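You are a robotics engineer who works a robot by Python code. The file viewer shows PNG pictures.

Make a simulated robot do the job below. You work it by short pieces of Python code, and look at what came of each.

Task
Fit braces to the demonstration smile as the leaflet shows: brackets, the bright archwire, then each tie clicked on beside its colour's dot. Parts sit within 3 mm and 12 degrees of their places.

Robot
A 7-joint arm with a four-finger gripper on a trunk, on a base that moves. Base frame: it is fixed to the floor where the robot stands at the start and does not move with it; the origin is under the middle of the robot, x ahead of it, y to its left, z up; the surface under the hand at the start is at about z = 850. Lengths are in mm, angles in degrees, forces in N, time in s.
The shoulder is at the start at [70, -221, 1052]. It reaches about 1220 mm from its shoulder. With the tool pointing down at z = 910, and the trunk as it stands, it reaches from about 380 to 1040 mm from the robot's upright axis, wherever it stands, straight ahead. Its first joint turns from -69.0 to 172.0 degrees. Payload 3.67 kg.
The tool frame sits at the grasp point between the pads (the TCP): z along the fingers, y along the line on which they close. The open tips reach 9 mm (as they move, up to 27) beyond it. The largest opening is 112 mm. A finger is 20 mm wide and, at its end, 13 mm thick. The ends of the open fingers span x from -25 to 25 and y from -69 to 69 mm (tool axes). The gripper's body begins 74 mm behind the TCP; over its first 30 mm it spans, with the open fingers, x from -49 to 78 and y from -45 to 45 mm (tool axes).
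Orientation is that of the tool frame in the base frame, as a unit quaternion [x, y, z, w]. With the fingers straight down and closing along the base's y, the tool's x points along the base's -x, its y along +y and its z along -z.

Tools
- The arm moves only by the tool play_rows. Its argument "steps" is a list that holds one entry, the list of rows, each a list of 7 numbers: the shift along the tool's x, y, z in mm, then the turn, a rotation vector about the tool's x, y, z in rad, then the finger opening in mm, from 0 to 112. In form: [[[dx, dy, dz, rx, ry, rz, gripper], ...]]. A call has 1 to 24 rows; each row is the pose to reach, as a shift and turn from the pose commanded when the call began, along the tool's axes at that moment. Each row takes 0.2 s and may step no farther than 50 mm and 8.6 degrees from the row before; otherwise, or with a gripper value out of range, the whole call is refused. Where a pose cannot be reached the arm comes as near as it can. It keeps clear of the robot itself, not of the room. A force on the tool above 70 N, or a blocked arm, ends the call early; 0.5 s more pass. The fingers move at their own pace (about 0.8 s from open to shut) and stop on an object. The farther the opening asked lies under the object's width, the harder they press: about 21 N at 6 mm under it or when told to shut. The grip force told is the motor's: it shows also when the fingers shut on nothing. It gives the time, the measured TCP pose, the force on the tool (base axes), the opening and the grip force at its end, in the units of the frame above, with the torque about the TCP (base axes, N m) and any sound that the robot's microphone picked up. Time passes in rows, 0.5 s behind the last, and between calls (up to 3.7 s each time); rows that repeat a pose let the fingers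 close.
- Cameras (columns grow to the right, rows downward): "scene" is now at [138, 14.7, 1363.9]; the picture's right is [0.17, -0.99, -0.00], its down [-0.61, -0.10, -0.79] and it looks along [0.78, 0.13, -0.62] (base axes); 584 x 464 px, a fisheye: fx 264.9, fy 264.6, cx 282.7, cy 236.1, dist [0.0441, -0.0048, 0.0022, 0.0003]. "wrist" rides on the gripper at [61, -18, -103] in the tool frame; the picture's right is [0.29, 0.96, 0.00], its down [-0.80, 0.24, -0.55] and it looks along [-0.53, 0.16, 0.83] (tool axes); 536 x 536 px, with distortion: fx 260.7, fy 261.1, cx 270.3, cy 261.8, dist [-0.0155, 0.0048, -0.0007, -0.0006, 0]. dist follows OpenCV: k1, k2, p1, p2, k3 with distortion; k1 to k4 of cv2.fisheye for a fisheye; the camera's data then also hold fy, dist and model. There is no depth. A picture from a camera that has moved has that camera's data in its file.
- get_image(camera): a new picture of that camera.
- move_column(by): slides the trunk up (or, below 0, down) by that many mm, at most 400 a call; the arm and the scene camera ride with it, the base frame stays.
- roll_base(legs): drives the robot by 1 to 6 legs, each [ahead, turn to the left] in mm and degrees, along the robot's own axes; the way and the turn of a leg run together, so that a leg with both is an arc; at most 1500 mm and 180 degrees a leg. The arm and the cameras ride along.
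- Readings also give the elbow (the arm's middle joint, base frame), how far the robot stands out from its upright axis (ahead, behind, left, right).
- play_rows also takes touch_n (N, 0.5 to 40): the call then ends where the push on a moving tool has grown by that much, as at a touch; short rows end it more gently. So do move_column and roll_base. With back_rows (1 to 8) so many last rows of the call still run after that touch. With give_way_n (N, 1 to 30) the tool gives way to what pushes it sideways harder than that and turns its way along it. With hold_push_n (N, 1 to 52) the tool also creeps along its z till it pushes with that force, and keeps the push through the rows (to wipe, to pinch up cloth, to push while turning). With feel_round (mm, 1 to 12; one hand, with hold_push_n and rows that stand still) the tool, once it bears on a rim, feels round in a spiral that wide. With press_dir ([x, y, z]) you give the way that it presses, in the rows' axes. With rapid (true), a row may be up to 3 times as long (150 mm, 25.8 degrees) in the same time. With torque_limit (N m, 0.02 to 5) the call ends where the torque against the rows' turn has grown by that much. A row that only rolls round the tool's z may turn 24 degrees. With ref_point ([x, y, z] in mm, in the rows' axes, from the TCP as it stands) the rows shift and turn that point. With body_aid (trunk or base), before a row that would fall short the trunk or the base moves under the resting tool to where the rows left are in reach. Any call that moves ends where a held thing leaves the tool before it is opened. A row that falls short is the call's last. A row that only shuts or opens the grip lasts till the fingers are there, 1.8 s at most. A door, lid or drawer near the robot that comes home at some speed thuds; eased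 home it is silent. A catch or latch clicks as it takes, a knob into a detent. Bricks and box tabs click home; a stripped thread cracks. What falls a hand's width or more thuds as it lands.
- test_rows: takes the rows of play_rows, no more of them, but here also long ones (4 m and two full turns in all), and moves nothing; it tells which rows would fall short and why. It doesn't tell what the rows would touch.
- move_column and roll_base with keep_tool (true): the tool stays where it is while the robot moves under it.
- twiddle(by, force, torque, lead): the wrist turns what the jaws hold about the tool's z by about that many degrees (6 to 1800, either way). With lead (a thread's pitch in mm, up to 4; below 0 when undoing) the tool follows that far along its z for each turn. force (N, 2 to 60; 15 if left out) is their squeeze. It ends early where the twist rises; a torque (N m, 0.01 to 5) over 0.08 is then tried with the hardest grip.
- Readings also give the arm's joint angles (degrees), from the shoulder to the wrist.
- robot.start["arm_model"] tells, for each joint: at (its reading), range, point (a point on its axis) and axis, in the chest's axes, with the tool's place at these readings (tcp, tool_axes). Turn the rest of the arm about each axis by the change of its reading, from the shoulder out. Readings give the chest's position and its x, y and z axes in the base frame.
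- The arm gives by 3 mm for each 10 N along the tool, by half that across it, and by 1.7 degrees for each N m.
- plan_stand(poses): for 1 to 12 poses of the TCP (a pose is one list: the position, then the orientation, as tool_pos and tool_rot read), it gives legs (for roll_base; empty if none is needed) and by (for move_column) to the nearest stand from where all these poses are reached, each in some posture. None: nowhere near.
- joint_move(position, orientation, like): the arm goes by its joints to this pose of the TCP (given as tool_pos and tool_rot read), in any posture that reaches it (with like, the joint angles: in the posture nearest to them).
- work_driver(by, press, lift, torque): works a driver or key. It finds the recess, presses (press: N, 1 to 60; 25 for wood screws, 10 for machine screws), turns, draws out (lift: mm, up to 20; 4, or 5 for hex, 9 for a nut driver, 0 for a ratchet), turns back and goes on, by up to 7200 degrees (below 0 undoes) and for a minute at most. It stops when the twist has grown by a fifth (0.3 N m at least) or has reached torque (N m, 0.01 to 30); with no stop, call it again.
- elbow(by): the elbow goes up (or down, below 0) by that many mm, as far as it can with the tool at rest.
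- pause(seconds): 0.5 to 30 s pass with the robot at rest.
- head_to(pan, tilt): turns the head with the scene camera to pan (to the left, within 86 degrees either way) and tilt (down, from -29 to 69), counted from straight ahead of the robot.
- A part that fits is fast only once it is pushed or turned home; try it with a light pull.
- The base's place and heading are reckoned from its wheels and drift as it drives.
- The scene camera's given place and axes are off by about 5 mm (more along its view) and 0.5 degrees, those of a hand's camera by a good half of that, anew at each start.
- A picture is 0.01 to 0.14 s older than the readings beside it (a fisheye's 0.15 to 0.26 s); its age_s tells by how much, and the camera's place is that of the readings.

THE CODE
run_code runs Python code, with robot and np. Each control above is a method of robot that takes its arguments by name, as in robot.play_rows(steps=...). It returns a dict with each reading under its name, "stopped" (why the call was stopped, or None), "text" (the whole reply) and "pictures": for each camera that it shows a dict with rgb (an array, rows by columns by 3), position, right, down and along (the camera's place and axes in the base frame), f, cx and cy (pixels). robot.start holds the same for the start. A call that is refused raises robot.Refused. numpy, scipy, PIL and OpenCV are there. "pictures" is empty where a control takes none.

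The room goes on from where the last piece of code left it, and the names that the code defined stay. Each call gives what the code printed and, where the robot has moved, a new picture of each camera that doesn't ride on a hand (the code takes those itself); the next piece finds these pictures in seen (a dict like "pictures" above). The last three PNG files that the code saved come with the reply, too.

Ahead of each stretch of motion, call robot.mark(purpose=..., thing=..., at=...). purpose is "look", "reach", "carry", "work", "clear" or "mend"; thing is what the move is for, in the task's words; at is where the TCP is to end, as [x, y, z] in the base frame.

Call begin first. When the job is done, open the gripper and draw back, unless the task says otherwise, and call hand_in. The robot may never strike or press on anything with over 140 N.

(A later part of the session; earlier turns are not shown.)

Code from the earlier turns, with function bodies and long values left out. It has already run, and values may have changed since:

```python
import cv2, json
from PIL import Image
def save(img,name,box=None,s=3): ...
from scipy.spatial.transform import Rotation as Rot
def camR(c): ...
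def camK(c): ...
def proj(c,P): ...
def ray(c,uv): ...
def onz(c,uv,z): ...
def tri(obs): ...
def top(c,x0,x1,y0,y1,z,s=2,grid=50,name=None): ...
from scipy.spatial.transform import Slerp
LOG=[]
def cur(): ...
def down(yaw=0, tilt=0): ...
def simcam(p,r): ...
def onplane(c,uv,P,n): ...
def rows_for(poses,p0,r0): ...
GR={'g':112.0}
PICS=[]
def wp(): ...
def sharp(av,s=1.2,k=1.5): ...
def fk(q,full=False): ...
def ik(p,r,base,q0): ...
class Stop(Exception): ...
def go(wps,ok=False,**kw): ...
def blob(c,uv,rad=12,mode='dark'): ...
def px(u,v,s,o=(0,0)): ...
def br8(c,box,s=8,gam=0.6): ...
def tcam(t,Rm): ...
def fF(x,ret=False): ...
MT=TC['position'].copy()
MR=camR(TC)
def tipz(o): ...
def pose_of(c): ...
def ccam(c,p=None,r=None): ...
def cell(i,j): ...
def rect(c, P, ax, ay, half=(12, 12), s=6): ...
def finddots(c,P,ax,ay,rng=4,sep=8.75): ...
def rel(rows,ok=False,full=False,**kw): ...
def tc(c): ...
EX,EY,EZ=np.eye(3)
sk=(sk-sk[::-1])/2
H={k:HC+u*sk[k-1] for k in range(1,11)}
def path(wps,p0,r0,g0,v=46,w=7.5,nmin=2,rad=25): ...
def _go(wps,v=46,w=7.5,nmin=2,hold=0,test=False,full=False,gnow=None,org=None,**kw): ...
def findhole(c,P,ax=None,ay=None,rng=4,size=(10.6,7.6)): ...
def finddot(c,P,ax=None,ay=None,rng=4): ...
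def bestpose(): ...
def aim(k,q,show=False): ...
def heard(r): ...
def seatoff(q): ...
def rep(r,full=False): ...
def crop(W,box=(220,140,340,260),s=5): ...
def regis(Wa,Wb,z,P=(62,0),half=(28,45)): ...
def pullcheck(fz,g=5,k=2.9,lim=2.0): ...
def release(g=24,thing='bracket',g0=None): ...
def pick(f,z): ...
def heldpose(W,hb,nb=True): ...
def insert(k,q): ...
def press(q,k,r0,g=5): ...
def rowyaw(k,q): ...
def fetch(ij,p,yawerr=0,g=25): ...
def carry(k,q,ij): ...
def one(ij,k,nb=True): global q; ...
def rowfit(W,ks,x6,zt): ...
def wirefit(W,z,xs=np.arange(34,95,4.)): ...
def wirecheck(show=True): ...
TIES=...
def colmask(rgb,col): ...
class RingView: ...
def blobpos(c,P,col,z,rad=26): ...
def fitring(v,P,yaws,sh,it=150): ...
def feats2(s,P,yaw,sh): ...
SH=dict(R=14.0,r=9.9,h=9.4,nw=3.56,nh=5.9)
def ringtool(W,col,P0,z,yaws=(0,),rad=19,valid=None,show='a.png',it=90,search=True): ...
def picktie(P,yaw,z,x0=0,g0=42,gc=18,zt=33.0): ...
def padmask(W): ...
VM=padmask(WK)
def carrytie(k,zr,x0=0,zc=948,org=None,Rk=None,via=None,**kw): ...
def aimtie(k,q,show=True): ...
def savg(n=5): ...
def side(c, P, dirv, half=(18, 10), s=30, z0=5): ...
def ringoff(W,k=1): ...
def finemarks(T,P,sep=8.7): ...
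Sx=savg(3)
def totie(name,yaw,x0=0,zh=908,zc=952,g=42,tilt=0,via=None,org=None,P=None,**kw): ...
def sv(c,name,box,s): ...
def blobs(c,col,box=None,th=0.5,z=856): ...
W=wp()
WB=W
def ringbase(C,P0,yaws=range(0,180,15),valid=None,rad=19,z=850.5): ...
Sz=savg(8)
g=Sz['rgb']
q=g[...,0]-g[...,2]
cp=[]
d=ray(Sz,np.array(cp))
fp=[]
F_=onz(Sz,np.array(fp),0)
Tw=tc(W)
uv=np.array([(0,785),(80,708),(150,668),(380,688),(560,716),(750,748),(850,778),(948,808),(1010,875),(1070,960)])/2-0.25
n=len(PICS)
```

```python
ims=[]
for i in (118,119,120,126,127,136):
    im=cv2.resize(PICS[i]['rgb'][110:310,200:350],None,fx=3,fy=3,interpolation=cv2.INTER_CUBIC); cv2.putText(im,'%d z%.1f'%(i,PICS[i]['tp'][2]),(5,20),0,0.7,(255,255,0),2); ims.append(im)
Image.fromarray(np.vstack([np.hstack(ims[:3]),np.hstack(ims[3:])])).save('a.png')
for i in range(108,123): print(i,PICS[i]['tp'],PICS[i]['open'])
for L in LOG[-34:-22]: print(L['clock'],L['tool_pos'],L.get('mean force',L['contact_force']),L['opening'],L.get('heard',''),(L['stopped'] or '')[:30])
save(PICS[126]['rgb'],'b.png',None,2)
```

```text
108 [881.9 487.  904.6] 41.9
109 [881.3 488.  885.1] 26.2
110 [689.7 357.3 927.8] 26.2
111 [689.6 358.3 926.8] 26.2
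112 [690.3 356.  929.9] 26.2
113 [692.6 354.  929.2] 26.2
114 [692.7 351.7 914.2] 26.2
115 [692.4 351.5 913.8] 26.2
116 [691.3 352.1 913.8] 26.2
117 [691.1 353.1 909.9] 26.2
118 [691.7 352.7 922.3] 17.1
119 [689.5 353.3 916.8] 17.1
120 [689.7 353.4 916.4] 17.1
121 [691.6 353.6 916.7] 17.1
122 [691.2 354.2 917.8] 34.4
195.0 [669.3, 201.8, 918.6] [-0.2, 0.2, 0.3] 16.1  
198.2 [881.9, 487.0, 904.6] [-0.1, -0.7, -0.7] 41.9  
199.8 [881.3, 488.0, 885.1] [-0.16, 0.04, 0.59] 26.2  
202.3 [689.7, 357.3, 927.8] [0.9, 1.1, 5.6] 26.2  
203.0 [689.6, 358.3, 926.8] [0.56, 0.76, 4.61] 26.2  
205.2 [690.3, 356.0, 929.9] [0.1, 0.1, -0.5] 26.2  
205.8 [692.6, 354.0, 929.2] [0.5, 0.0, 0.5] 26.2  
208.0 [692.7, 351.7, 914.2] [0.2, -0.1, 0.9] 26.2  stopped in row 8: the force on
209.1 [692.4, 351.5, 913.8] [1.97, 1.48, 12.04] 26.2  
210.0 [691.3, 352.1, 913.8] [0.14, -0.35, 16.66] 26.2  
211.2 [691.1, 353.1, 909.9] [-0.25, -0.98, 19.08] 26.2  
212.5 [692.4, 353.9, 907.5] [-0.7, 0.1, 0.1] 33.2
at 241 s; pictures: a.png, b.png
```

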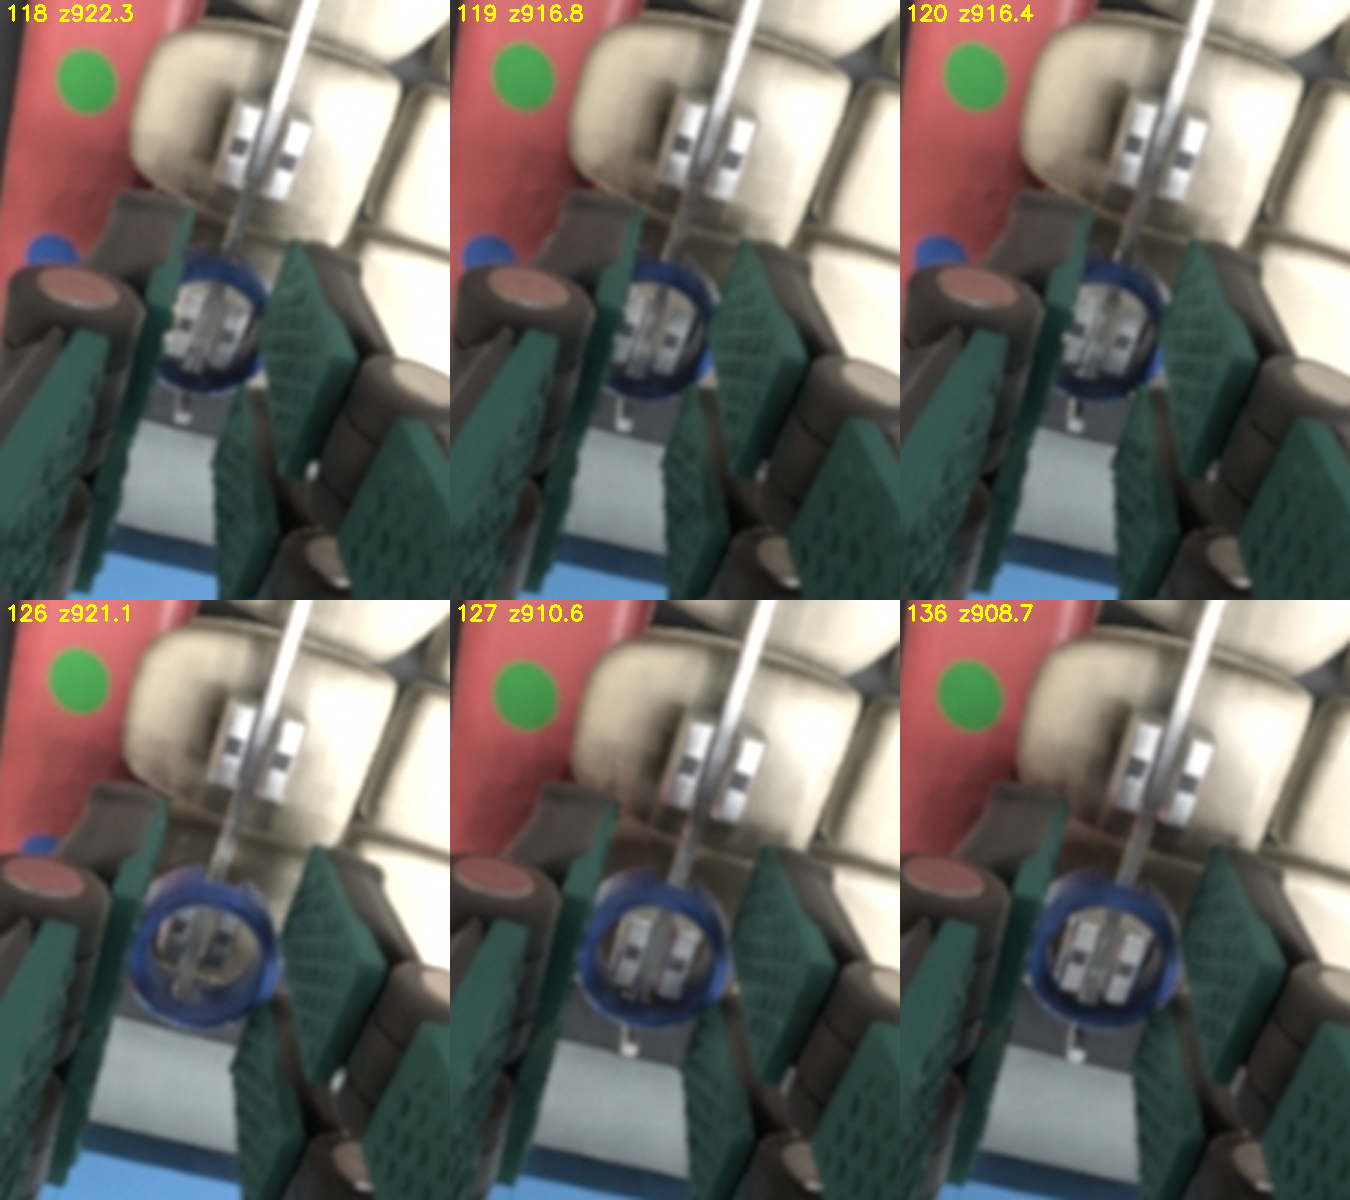

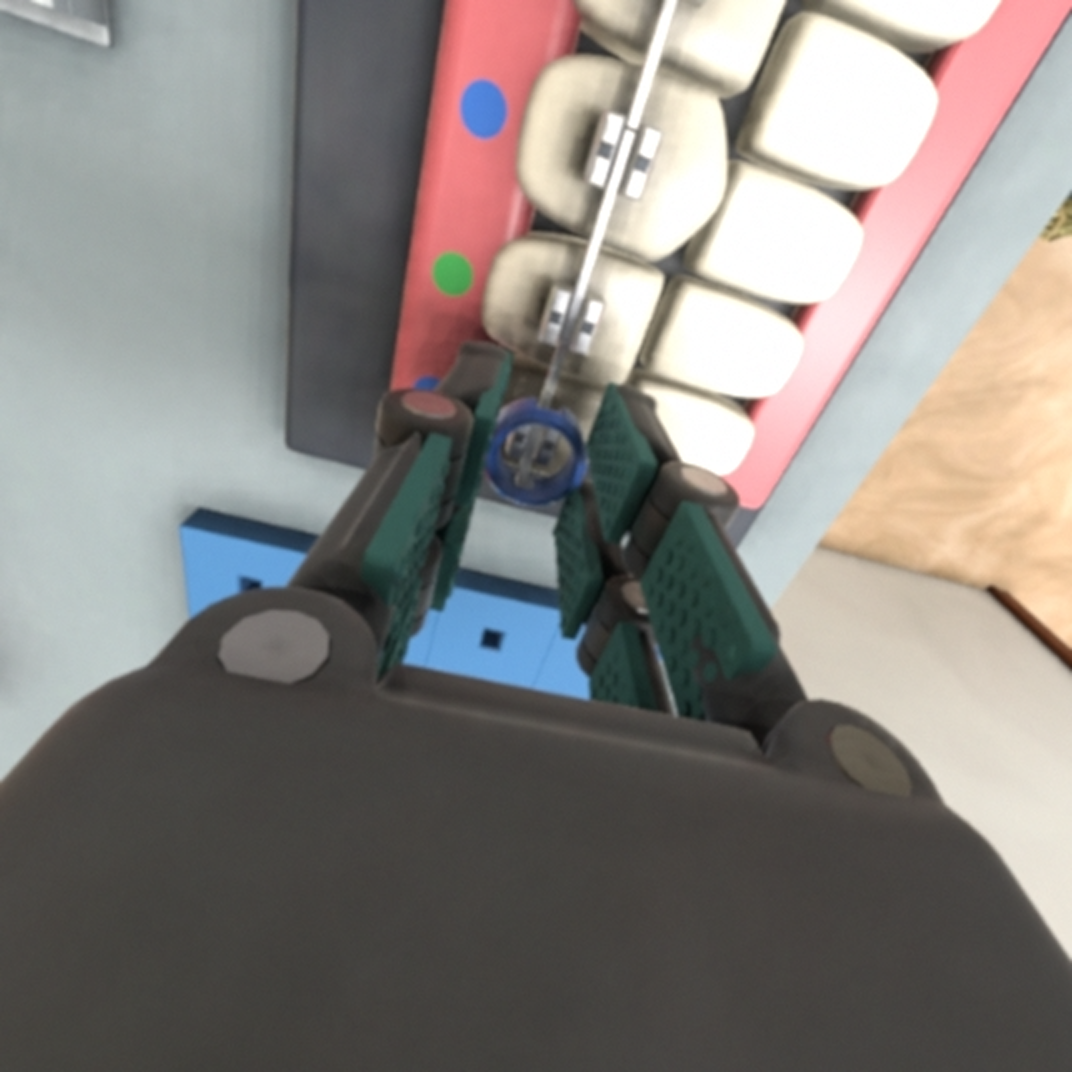

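```python
TIES.update(B5=(1091,99.8),B3=(1070.5,303.5),B2=(1099,391),B4=(1103.5,265))
YW=dict(B5=12,B3=99,B2=6,B4=2)
def overtie(P,yaw,tilt,h):
    # TCP so that the ring's gripped band lies on the tool's axis, h above the grip height
    Rk=down(yaw,tilt); p=np.array([P[0],P[1],856.0])-Rk.apply([0,0,27.5]); p[2]=883.8+h; return p,Rk
pg,Rk=overtie(TIES['B5'],12,5,0)
robot.mark(purpose='reach',thing='blue tie',at=pg.round(1).tolist())
p,r=pose_of(WB)
go([(p+[2,-25,4],down(13.5,2),42),(pg+[-3,0,22],Rk,42)],org=(p,r),v=35)
W=wp(); save(W['rgb'],'a.png',None,2)
def padmask2(W,margin=2):
    im=W['rgb'].astype(float); R_,G_,B_=im[...,0],im[...,1],im[...,2]
    pad=((G_-R_)>0.18*G_+4)&((G_-B_)<0.22*G_)&((B_-G_)<2)
    pad=cv2.morphologyEx(pad.astype(np.uint8),cv2.MORPH_OPEN,np.ones((3,3),np.uint8))
    return cv2.dilate(pad,np.ones((2*margin+1,2*margin+1),np.uint8))==0
def seetie(W,col,P0,yaws,valid=None):
    C=ccam(W); P=np.array([P0[0],P0[1],855.0])
    im=rect(C,P,EX,EY,(26,26),2); m=colmask(im,col)>(0.6 if col=='B' else 0.42)
    n,lab,st,ce=cv2.connectedComponentsWithStats(m.astype(np.uint8)); k=1+st[1:,4].argmax()
    pts=np.argwhere(lab==k); P[:2]+=(pts.min(0)+pts.max(0))/4-26
    P,yaw,im=ringbase(C,P,yaws,valid=valid,z=849.5); Image.fromarray(np.hstack(np.split(im,2))).save('b.png'); return P,yaw
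P,yaw=seetie(W,'B',TIES['B5'],[12],padmask2(W))
```

```text
t 242.3 p [1088.6, 101.5, 905.5] F [0.1, -0.9, -0.3] open 42.5 grip 0.0  
ring [1092.18   99.31  849.5 ] yaw 12.4 cost [137.6 107.1  99.7 106.1 135.2 125.5]
at 242 s; pictures: scene, a.png, b.png
```

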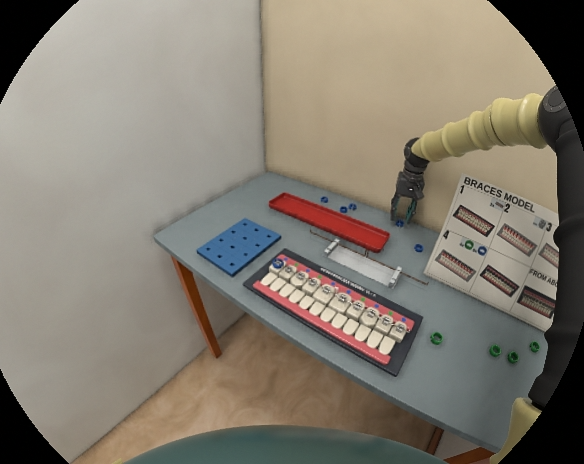

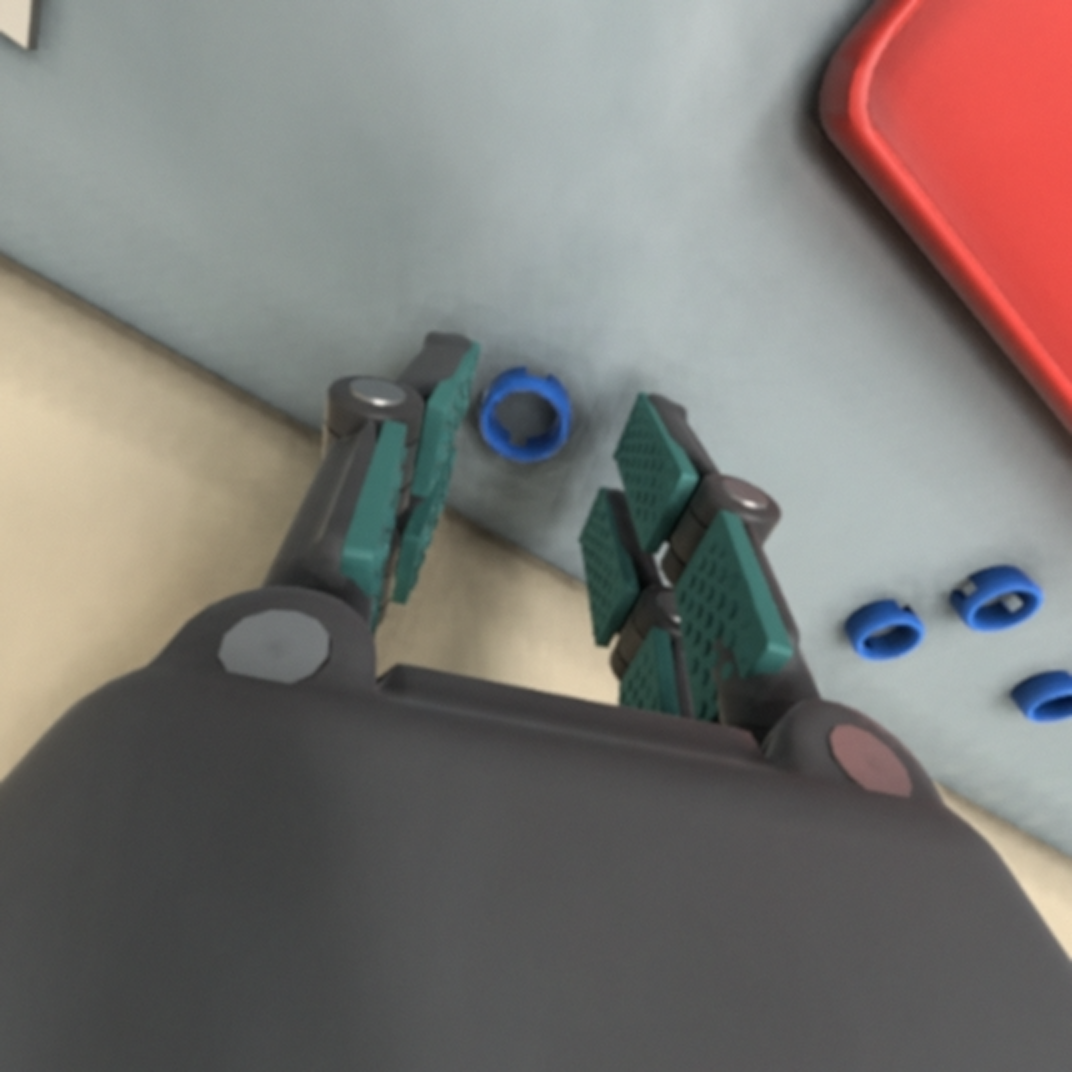

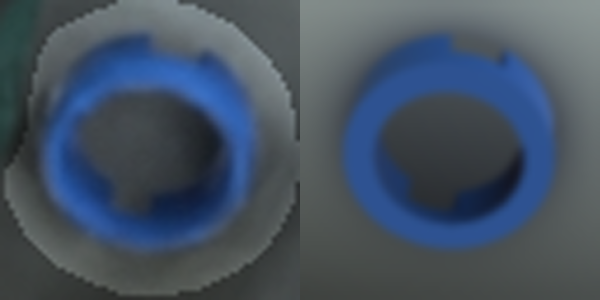

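```python
Cw=ccam(W); ims=[]
for b in blobs(Cw,'B'):
    print(b)
    if b[2][1]>200 and b[2][1]<350: P_,y_,im=ringbase(Cw,b[2],z=849.5); ims.append(im)
Image.fromarray(np.hstack(ims)).save('c.png')
def grab(W,P,yaw,tilt=0,g0=42,gc=18,dz=0):
    p,r=pose_of(W); pg,Rk=overtie(P,yaw,tilt,dz); d=r.inv().apply(pg-p); a=(r.inv()*Rk).as_rotvec()
    print('shift',d,'turn',np.degrees(a))
    rel([(d[0]*0.8,d[1]*0.8,d[2]*0.45,*(a*0.7),g0-2),(d[0],d[1],d[2]*0.85,*a,g0-4),(*d,*a,g0-6),(*d,*a,gc),(*d,*a,gc)])
    return wp()
Wg=grab(W,P,yaw,5)
save(Wg['rgb'],'a.png',(200,150,340,290),6)
```

```text
(array([262.5, 206.5]), 960, array([1090.9,   98.7,  856. ]))
(array([498.5, 299. ]), 830, array([1070. ,  303.8,  856. ]))
ring [1071.36  306.43  849.5 ] yaw 99.1 cost [172.9 111.2  95.9 109.2 157.5 159.8]
(array([442. , 314.5]), 757, array([1105.4,  280.1,  856. ]))
ring [1107.21  282.86  849.5 ] yaw 8.4 cost [108.3  89.4  84.2  91.5 130.1 130.6]
(array([521.5, 347.5]), 547, array([1100.5,  387.2,  856. ]))
shift [ 0.01 -3.31 21.38] turn [ 0.1  -0.03 -0.43]
t 243.8 p [1090.2, 98.6, 883.6] F [-0.16, -0.35, 0.65] open 25.6 grip 20.2
at 244 s; pictures: scene, c.png, a.png
```

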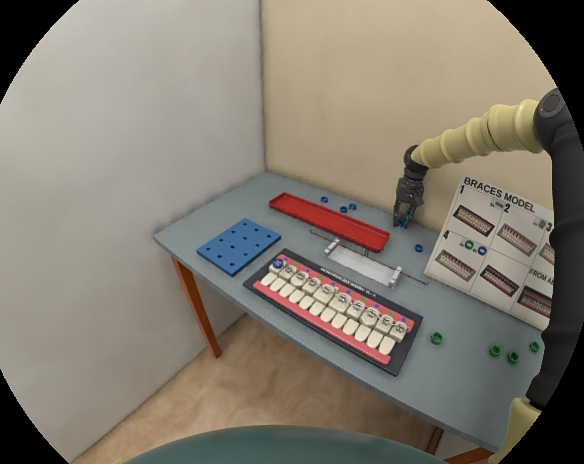

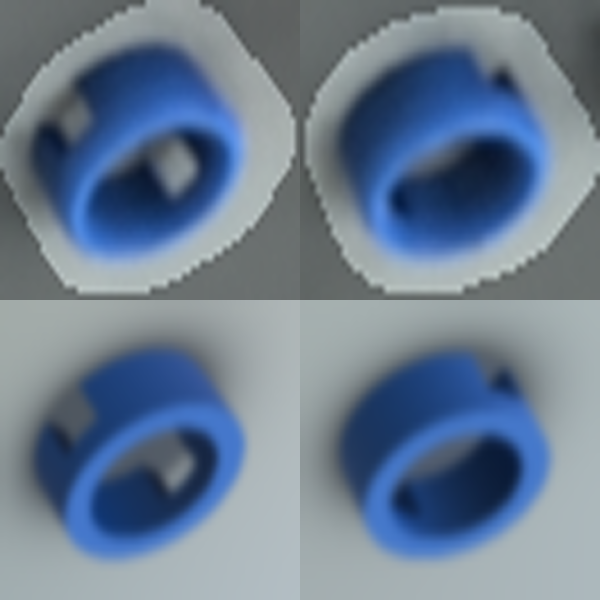

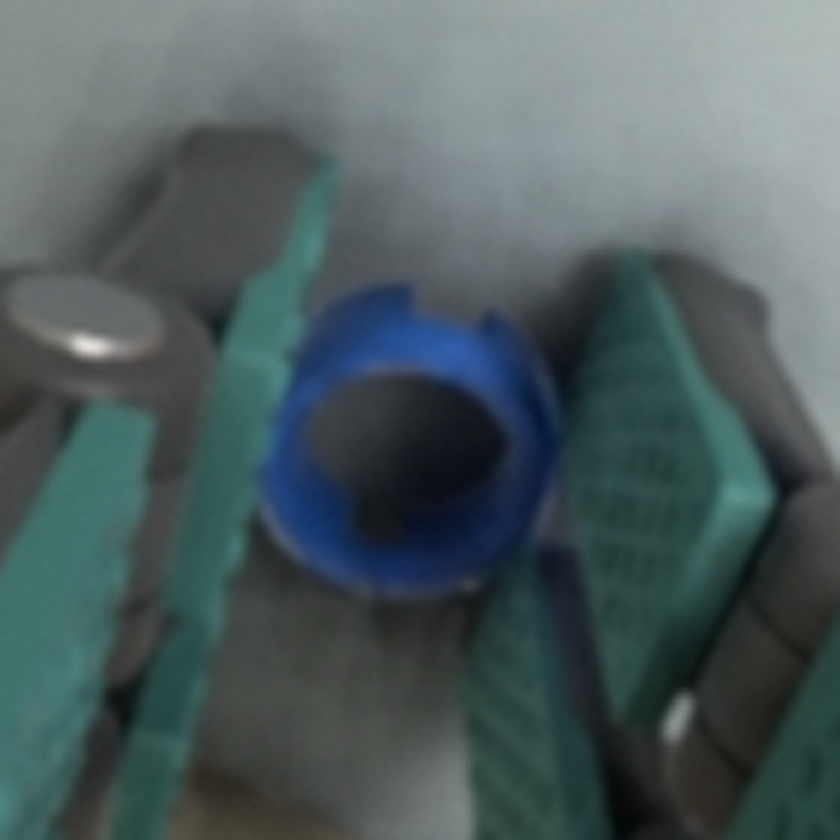

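```python
def tcam_rot(W,tilt,piv=(0,0,30)):
    # camera in a frame turned about the tool's y by tilt, about the ring
    T=tc(W); Q=Rot.from_euler('y',tilt,degrees=True).inv(); piv=np.array(piv,float)
    T['position']=Q.apply(MT-piv)+piv
    T['right'],T['down'],T['along']=Q.apply(MR); return T
def heldring(W,z=35,tilts=(0,),yaw=0,valid=None,show='a.png'):
    out=[];ims=[]
    for t in tilts:
        T=tcam_rot(W,t); v=RingView(T,[0,0,z],19,ss=3,blur=0.9,up=(0,0,-1),valid=VM if valid is None else valid)
        P,y_,c_=fitring(v,[0,0,z],[yaw],SH,90); out.append((c_,t,P,y_)); print(t,P,round(y_,1),round(c_,1)); ims.append(v.show(P,y_,SH,300))
    if show: Image.fromarray(np.hstack(ims)).save(show)
    return out
p,r=pose_of(Wg); print('table normal in tool',r.inv().apply([0,0,-1]))
heldring(PICS[109],35.5,(-8,-4,0,4,8),show='b.png'); print()
heldring(Wg,34.5,(-8,-4,0,4,8,12));
```

```text
table normal in tool [0.09 0.01 1.  ]
-8 [-0.56 -0.07 35.5 ] 2.6 72.8
-4 [-0.42 -0.07 35.5 ] 0.9 70.1
0 [-0.26 -0.1  35.5 ] 0.4 71.4
4 [-0.02 -0.16 35.5 ] 0.2 79.3
8 [ 0.15 -0.06 35.5 ] 0.3 91.9

-8 [-0.66 -0.1  34.5 ] -0.1 180.2
-4 [-0.51  0.03 34.5 ] 0.1 158.5
0 [-0.32 -0.03 34.5 ] 0.2 140.8
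4 [-0.14 -0.07 34.5 ] -0.1 133.0
8 [ 0.11 -0.15 34.5 ] -0.1 138.1
12 [ 0.38 -0.2  34.5 ] 0.7 155.9
at 244 s; pictures: b.png, a.png
```

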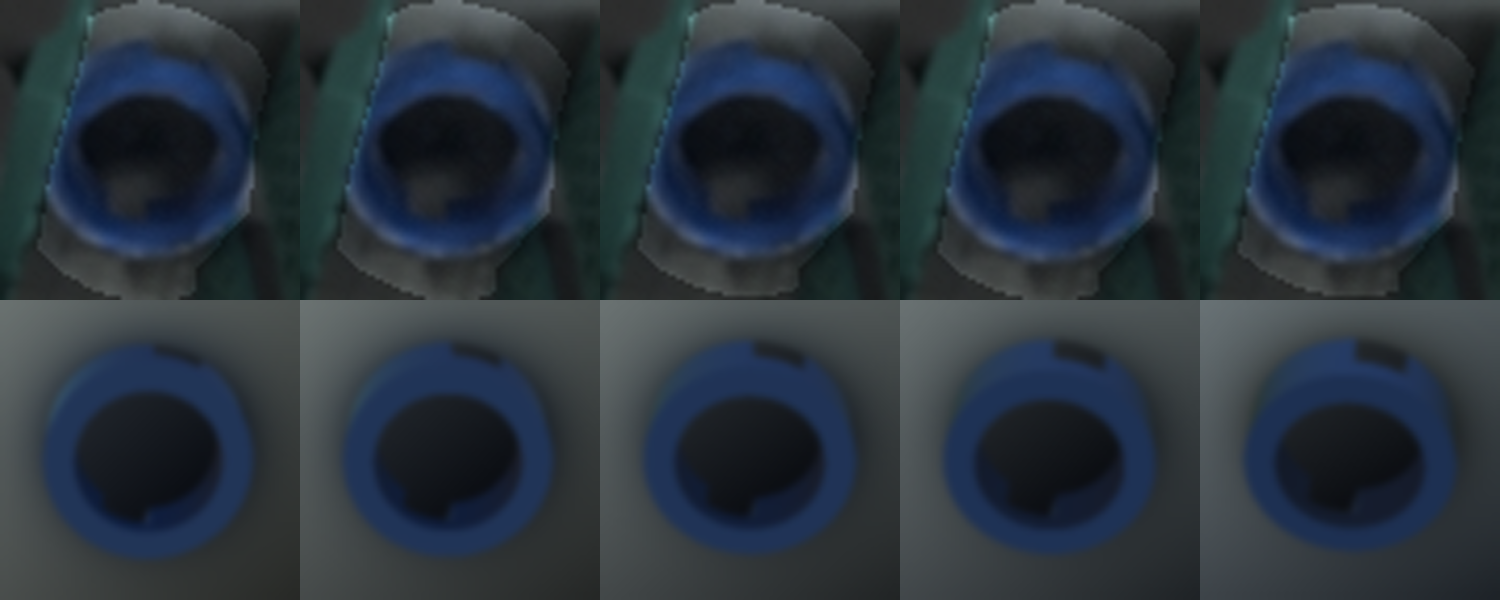

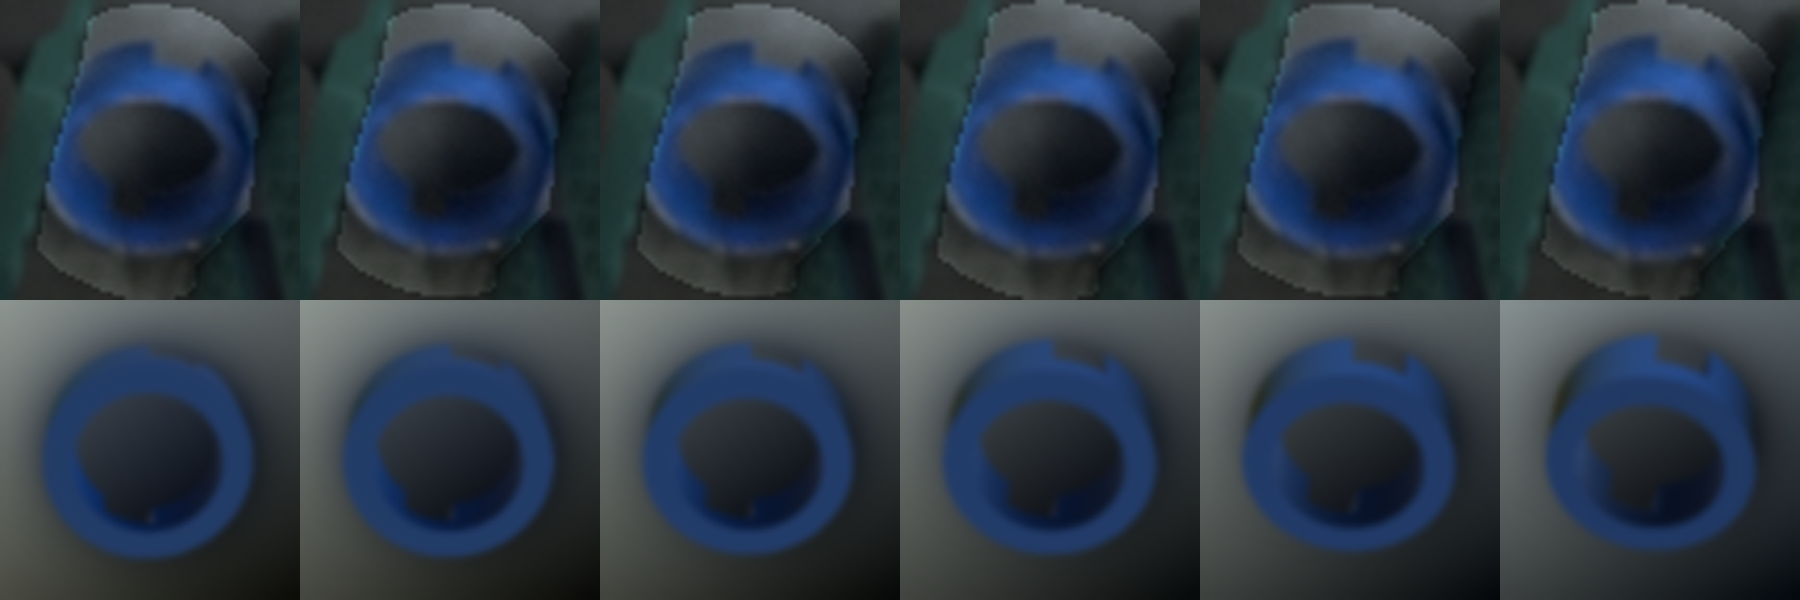

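```python
PIV=np.array([0,0,27.5])
def levelcam(W,tilt): return tcam_rot(W,tilt,PIV)
def carry2(k,W,col,zr=35,tilt=0,flip=False,zc=950,hov=6,via=None,yaw0=0,off=(0,0),**kw):
    p,r=pose_of(W); Rk=down((-97.8 if flip else 82.2)+yaw0,tilt)
    g=H[k]+np.array([0.3+off[0],0.6+off[1],12+hov+zr-27.5]); tg=g-Rk.apply(PIV)
    robot.mark(purpose='carry',thing=col+' tie',at=(tg-[0,0,10+hov]).round(1).tolist())
    d=tg-p; d[2]=0; u=d/np.linalg.norm(d)
    b=p+u*28; b[2]=zc-8; c=tg-u*30; c[2]=zc
    sl=Slerp([0,1],Rot.concatenate([r,Rk]))
    wps=[(p+[0,0,25]+u*2,r,GR['g']),(b,sl(0.08),GR['g'])]+(via or [])+[(c,Rk,GR['g']),(tg+[0,0,11],Rk,GR['g']),(tg,Rk,GR['g'])]
    r_=go(wps,org=(p,r),**kw)
    if r_ and heard(r_): raise Stop(heard(r_))
    return r_
def aim2(k,tilt=0,flip=False,zr=35,W=None,show=True,q=(-0.8,0.0)):
    W=wp() if W is None else W; T=levelcam(W,tilt); p,r=pose_of(W)
    RL=r*Rot.from_euler('y',tilt,degrees=True); o=p+r.apply(PIV)-RL.apply(PIV)
    zt=z0=o[2]-875.3; h0=RL.inv().apply(H[k]-o); cz=T['position'][2]
    s=-1 if flip else 1; Y=-33.2*s
    L1=abs(sk[k-1]-sk[k-1+s]); L2=abs(sk[k-1]-sk[k-1+2*s])
    d1=finddot(T,[h0[0]+L1,h0[1]+Y,zt+3.8],rng=6); d2=finddot(T,[d1['P'][0]+L2-L1,d1['P'][1],zt+3.8])
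    dd=np.linalg.norm(d1['P']-d2['P']); zv=cz+(zt+3.8-cz)*(L2-L1)/dd-3.8+1.2
    if abs(zv-zt)<3: zt=0.5*zt+0.5*zv
    d1=finddot(T,[*d1['P'][:2],zt+3.2]); d2=finddot(T,[*d2['P'][:2],zt+3.2])
    sl=(d2['P'][1]-d1['P'][1])/(L2-L1)
    hx=np.mean([d1['P'][0]-L1+0.2,d2['P'][0]-L2+0.1])+sl*Y; hy=d1['P'][1]-sl*L1-Y
    m=finddots(T,[hx,hy,zt-12],EX,EY,2); mf=finemarks(T,[hx,hy,zt-12])
    print('zt %.2f vis %.2f'%(z0,zv),'dots',np.round([hx,hy],2),'slope %.2f'%np.degrees(sl),'marks',m['P'][:2],mf.round(2),'sep %.2f sc %.2f'%(m['sep'],m['score']),'tilt',np.degrees(RL.inv().apply([0,0,-1])[:2]).round(2))
    if show:
        a=cv2.resize(W['rgb'][20:310,170:400],None,fx=3,fy=3,interpolation=cv2.INTER_CUBIC)
        b=cv2.resize(m['im'],(870,870),interpolation=cv2.INTER_CUBIC); Image.fromarray(np.hstack([a,b])).save('a.png')
    return dict(dots=np.array([hx,hy]),marks=m['P'][:2],fine=mf,zt=zt,slope=np.degrees(sl),dz=zt-2-zr,sc=m['score'],sep=m['sep'])
for i in (114,115,126,127,128,132,133,135,136): print(i,end=' '); aim2(1,W=PICS[i],show=False)
r=carry2(3,Wg,'blue',tilt=5); print(r['elbow'])
A=aim2(3,5)
```

```text
114 zt 38.65 vis 38.79 dots [-0.41  0.29] slope 0.18 marks [-0.22  0.36] [-0.24  0.44] sep 8.88 sc 0.61 tilt [ 0.26 -0.03]
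115 zt 38.92 vis 38.23 dots [-0.5   0.11] slope 0.05 marks [-0.62  0.05] [-0.59  0.12] sep 8.88 sc 0.59 tilt [ 0.4  -0.04]
126 zt 46.27 vis 46.99 dots [-0.62 -0.38] slope 0.02 marks [-0.62 -0.5 ] [-0.65 -0.21] sep 9.00 sc 0.44 tilt [0.07 0.07]
127 zt 36.91 vis 37.03 dots [-1.25  0.6 ] slope -0.05 marks [-1.19  0.66] [-1.18  0.68] sep 8.88 sc 0.48 tilt [0.05 0.08]
128 zt 34.64 vis 34.11 dots [-0.04  0.29] slope -0.03 marks [-0.11  0.41] [-0.1   0.48] sep 9.00 sc 0.54 tilt [0.11 0.11]
132 zt 34.05 vis 34.04 dots [-0.91  0.  ] slope 0.01 marks [-0.78 -0.06] [-0.74 -0.  ] sep 8.88 sc 0.58 tilt [0.01 0.  ]
133 zt 34.05 vis 33.99 dots [-0.94 -0.  ] slope 0.01 marks [-0.76 -0.07] [-0.76 -0.  ] sep 8.88 sc 0.59 tilt [0.01 0.01]
135 zt 35.19 vis 35.55 dots [-0.27 -0.56] slope 0.02 marks [-0.2  -0.75] [-0.17 -0.55] sep 8.63 sc 0.50 tilt [-0.04 -0.05]
136 zt 33.58 vis 34.13 dots [-0.95  0.04] slope -0.06 marks [-0.7  -0.08] [-0.67 -0.02] sep 8.75 sc 0.60 tilt [0.08 0.09]
t 247.4 p [682.2, 283.3, 930.8] F [0.3, -0.2, -0.1] open 25.6 grip 20.2  
[610.6, -98.1, 1462.6]
zt 55.87 vis 53.66 dots [ 2.4  -0.05] slope 0.12 marks [ 1.84 -1.55] [2.53 2.88] sep 10.62 sc 0.18 tilt [ 0.15 -0.08]
at 247 s; pictures: scene, a.png
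```

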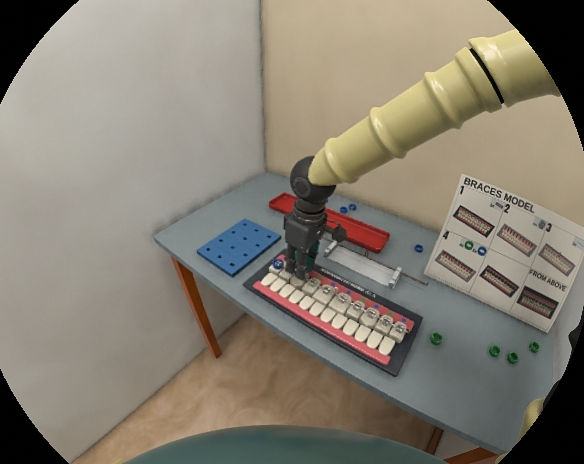

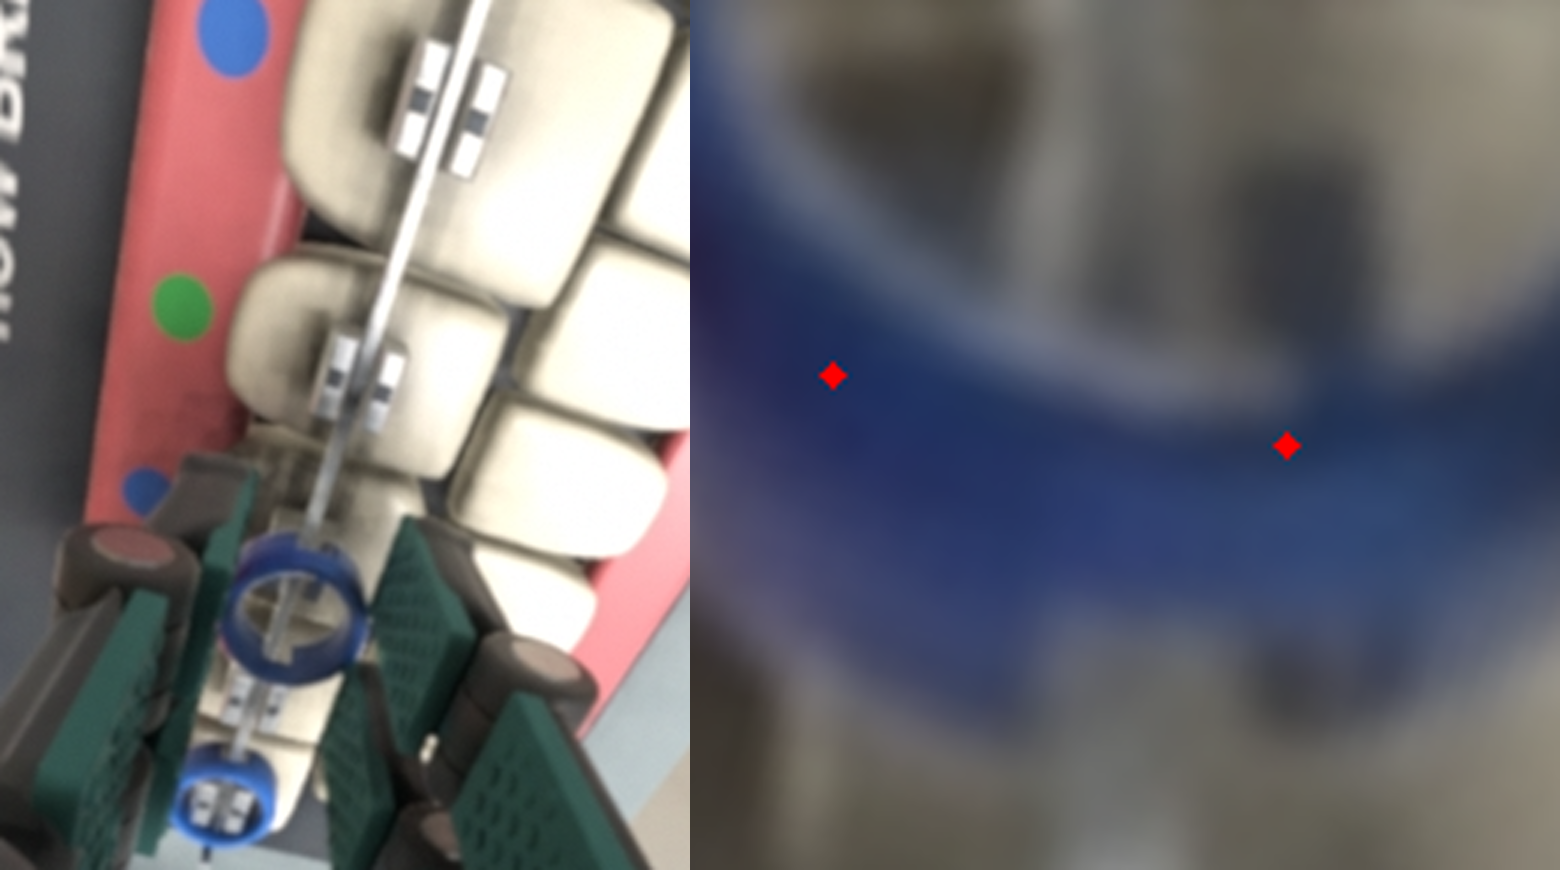

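```python
QD=np.array([-0.93,0.02]); QM=np.array([-0.72,0.0])
def lv(rows,tilt,g=18):
    Q=Rot.from_euler('y',tilt,degrees=True); return [(*Q.apply(r),g) for r in rows]
def lower(A,tilt=0,col='blue',extra=1.0,touch=3.5):
    e=A['dots']-QD; dz=A['dz']; top_=max(dz-11.5,0.5)
    robot.mark(purpose='carry',thing=col+' tie',at=(cur()[0]-[0,0,dz]).round(1).tolist())
    zs=list(np.linspace(top_,dz+extra,5))
    rows=[(e[0]*0.7,e[1]*0.7,top_*0.4)]+[(e[0],e[1],z) for z in zs]
    return rel(lv(rows,tilt),touch_n=touch)
r=lower(A,5)
A=aim2(3,5)
```

```text
t 249.4 p [682.2, 280.0, 911.7] F [-0.7, 0.7, 1.3] open 25.6 grip 20.6 STOP stopped in row 6: the force on the tool changed  
zt 37.45 vis 36.29 dots [-1.41  0.87] slope 0.12 marks [-0.98  0.99] [-0.93  0.88] sep 9.00 sc 0.73 tilt [ 0.12 -0.06]
at 249 s; pictures: scene, a.png
```

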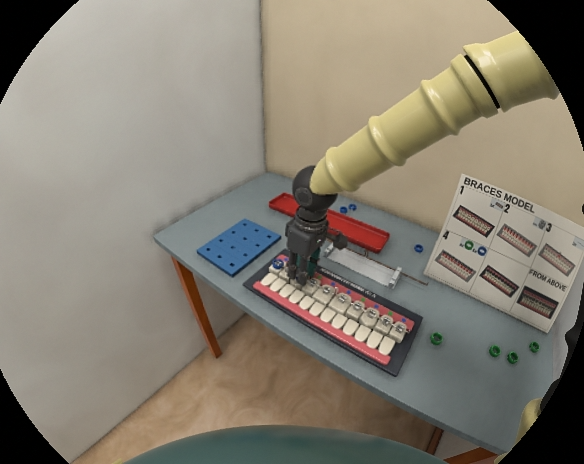

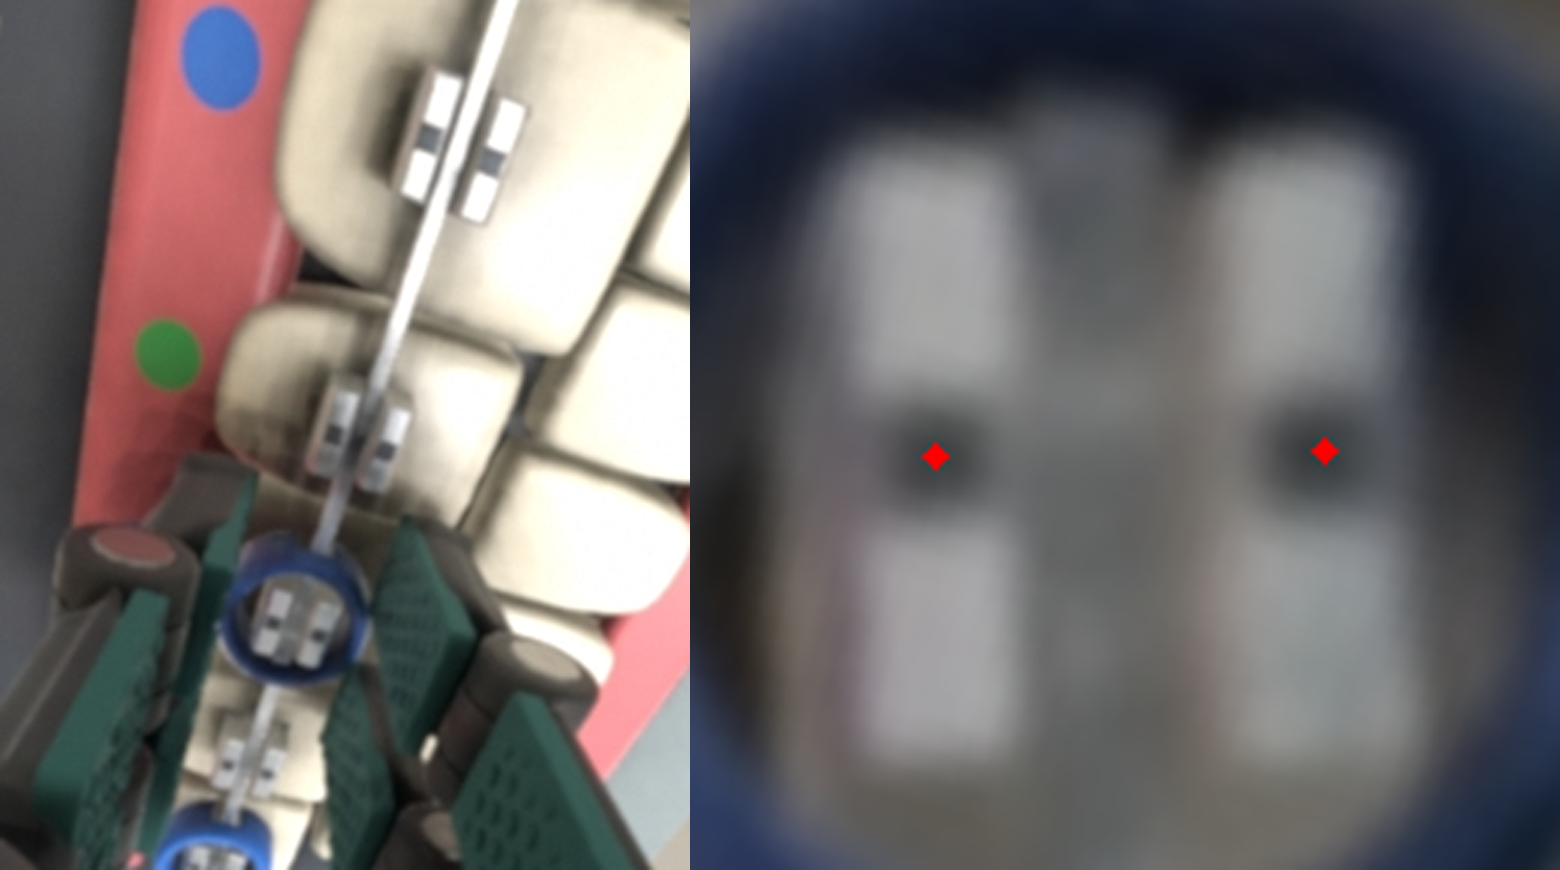

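```python
def errof(A):
    e=A['dots']-QD
    if A['sc']>0.35 and 8.3<A['sep']<9.3: e=0.3*e+0.7*(0.5*(A['marks']+A['fine'])-QM)
    return e
def feel(e,tilt=0,col='blue',F=9,rad=1.5):
    robot.mark(purpose='work',thing=col+' tie',at=cur()[0].round(1).tolist())
    pd=[float(v) for v in Rot.from_euler('y',tilt,degrees=True).apply([0,0,1])]
    return rel(lv([(e[0],e[1],0)]*2,tilt),ok=True,full=True,hold_push_n=F,feel_round=rad,press_dir=pd)
e=errof(A); print(e)
try:
    r=feel(e,5)
    A=aim2(3,5)
except robot.Refused as x: print('refused',x)
```

```text
[-0.31  0.91]
clock: 252.1
tool_pos: [681.7, 280.3, 911.7]
tool_rot: [-0.656, 0.754, 0.031, 0.033]
contact_force: [-3.2, 0.8, 0.2]
mean force: [0.27, -0.08, 8.03]
ft_torque: [0.0, -0.01, -0.03]
opening: 25.6
grip_force: 20.6
joint angles: [144.3, 8.4, 39.6, 118.7, -41.4, -39.1, 1.5]
elbow: [616.0, -95.3, 1456.8]
joints allow a turn about the tool's z of: [140.0, -200.0]
the tool went since the first touch: [-0.1, 0.5, 0.2]
trunk travel left (down, up): [-500.0, 340.0]
robot x, y, heading: [147.0, 26.2, 20.6]
stands out: [642.0, 280.0, 300.0, 362.0]
chest position: [148.3, 25.7, 1052.2]
chest axes: [[0.9358, 0.3524, 0.0002], [-0.3524, 0.9358, -0.0001], [-0.0002, 0.0, 1.0]]
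head pan, tilt: [9.8, 38.1]
heard: pop, snap
stops so far: 1
stopped in row 2: it sank and bears again, or is held from two sides; the commanded pose is now the measured one
zt 37.34 vis 36.02 dots [-1.01  0.37] slope 0.12 marks [-0.45  0.37] [-0.43  0.3 ] sep 9.00 sc 0.65 tilt [ 0.23 -0.16]
at 252 s; pictures: scene, a.png
```

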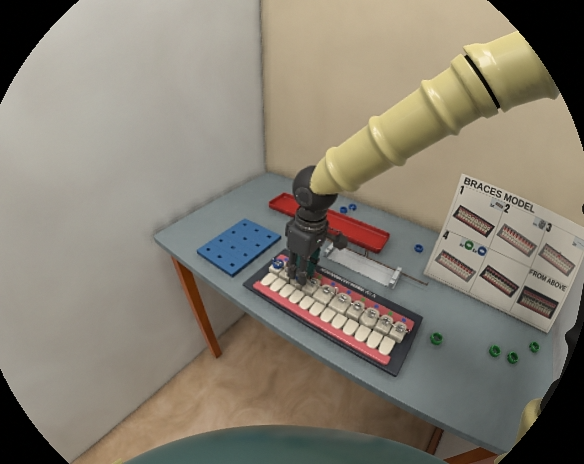

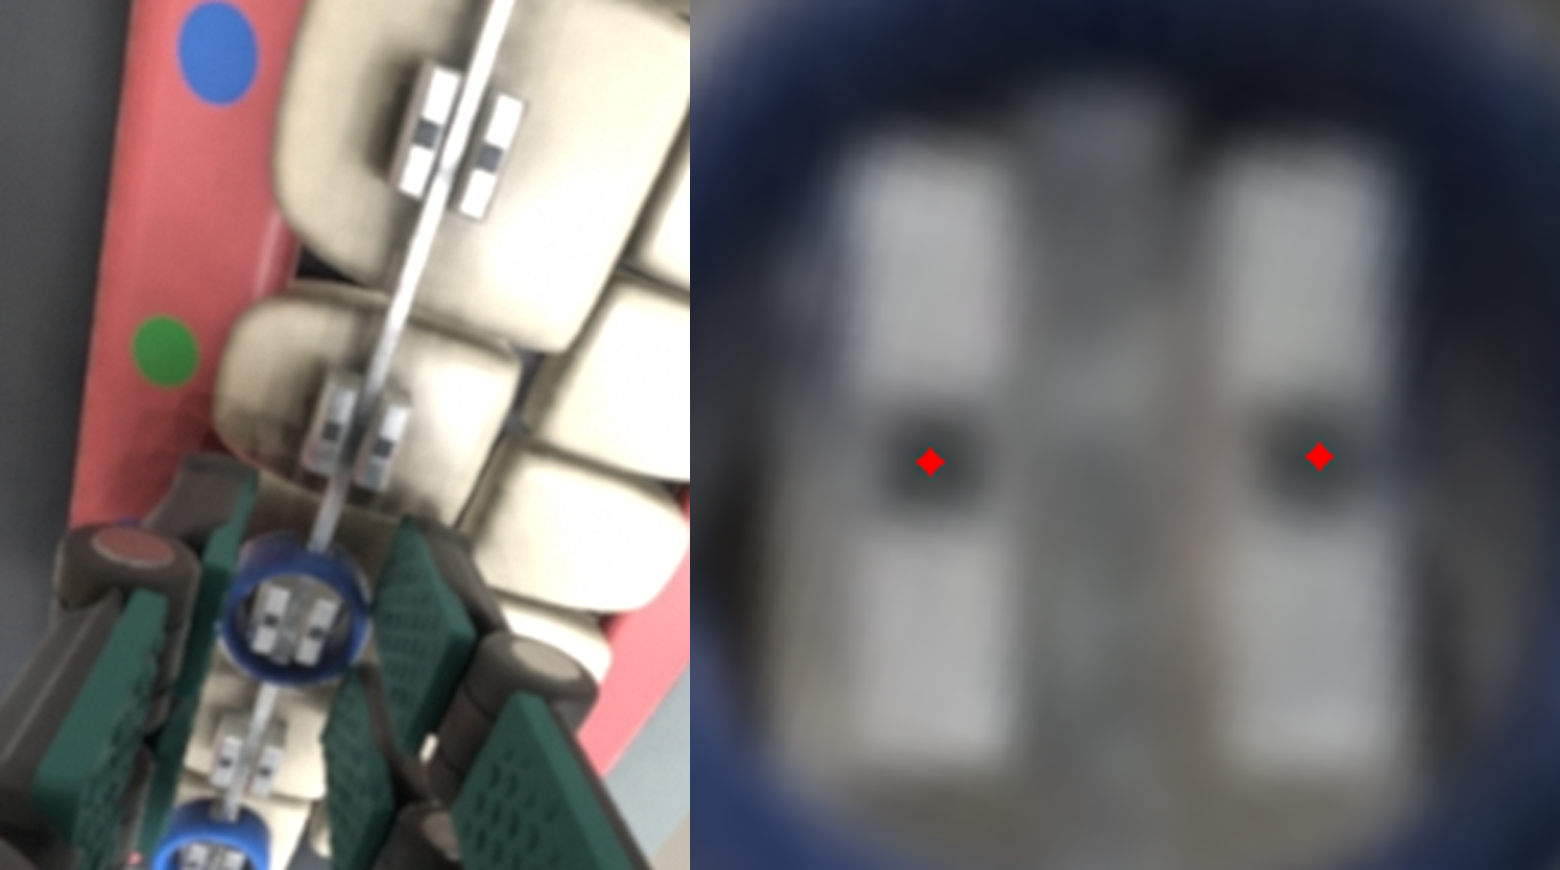

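```python
r=rep(robot.pause(seconds=0.6)); print(cur()[1].inv().apply(r['mean force']),r['ft_torque'])
for L in LOG:
    if 'heard' in L: print(L['clock'],L['heard'],L.get('mean force',L['contact_force']),L['opening'])
```

```text
t 252.7 p [681.8, 280.3, 911.7] F [-3.44, 0.68, 0.9] open 25.6 grip 20.5  
[-0.28  3.5  -0.87] [-0.02, 0.01, 0.01]
26.3 snap [-0.8, -7.3, 28.1] 14.1
27.2 pop [-0.11, -2.42, 0.24] 14.1
29.3 snap [1.24, -4.89, 18.85] 14.1
42.2 snap [1.2, -4.92, 20.95] 14.1
44.8 pop [-0.02, -0.88, 0.39] 14.1
46.9 snap [3.4, -2.22, 18.37] 14.1
48.7 pop [0.02, 1.45, 0.63] 14.1
50.8 snap [-0.33, -2.11, 23.33] 14.1
54.4 pop [-1.31, -2.77, -0.24] 14.1
66.6 snap [-0.81, -0.26, 18.02] 14.1
99.7 snap [0.44, -0.46, 7.28] 14.1
102.9 pop [0.3, -0.3, 0.9] 14.1
104.5 snap [1.4, -3.22, 14.84] 14.1
116.2 snap [-0.36, 0.25, 7.07] 13.8
127.6 snap [-1.74, -3.71, 6.67] 14.1
140.0 snap [1.43, -3.03, 11.38] 14.1
151.2 snap [1.94, 0.72, 7.97] 13.9
161.3 snap [1.45, -3.82, 10.98] 14.1
171.5 snap [-1.35, -3.89, 10.87] 13.9
181.1 snap [-0.88, -0.12, 7.57] 14.2
228.7 pop, snap [-0.6, -0.8, 0.6] 36.4
234.4 pop [0.58, -1.39, 0.3] 25.9
236.1 snap [-0.42, 0.62, 5.94] 25.9
252.1 pop, snap [0.27, -0.08, 8.03] 25.6
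at 253 s; pictures: scene
```

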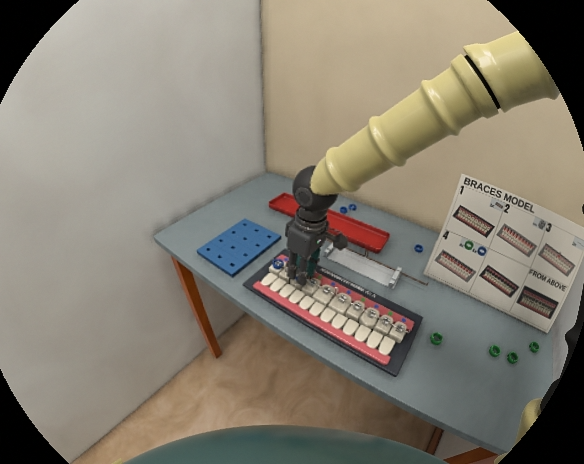

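```python
def letgo(col='blue',g=36):
    robot.mark(purpose='clear',thing=col+' tie',at=(cur()[0]+[0,0,25]).round(1).tolist())
    r=rel([(0,0,0,g)])
    if 'heard' in r: raise Stop('heard '+r['heard'])
letgo()
A=aim2(3,5)
Sy=savg(4)
for b in blobs(Sy,'B',(300,180,440,260)): print(b)
```

```text
t 253.4 p [682.2, 279.9, 912.6] F [-0.93, 0.63, 0.04] open 36.3 grip 0.0  
zt 37.65 vis 35.62 dots [-0.85  1.82] slope 0.18 marks [-0.48  1.76] [-0.44  1.82] sep 8.88 sc 0.75 tilt [ 0.24 -0.18]
(array([350.5, 206.5]), 8, array([1113.1,  289.7,  856. ]))
(array([343. , 209.5]), 30, array([1077.7,  307.2,  856. ]))
(array([418., 248.]), 30, array([995.6,  16.1, 856. ]))
at 253 s; pictures: scene, a.png
```

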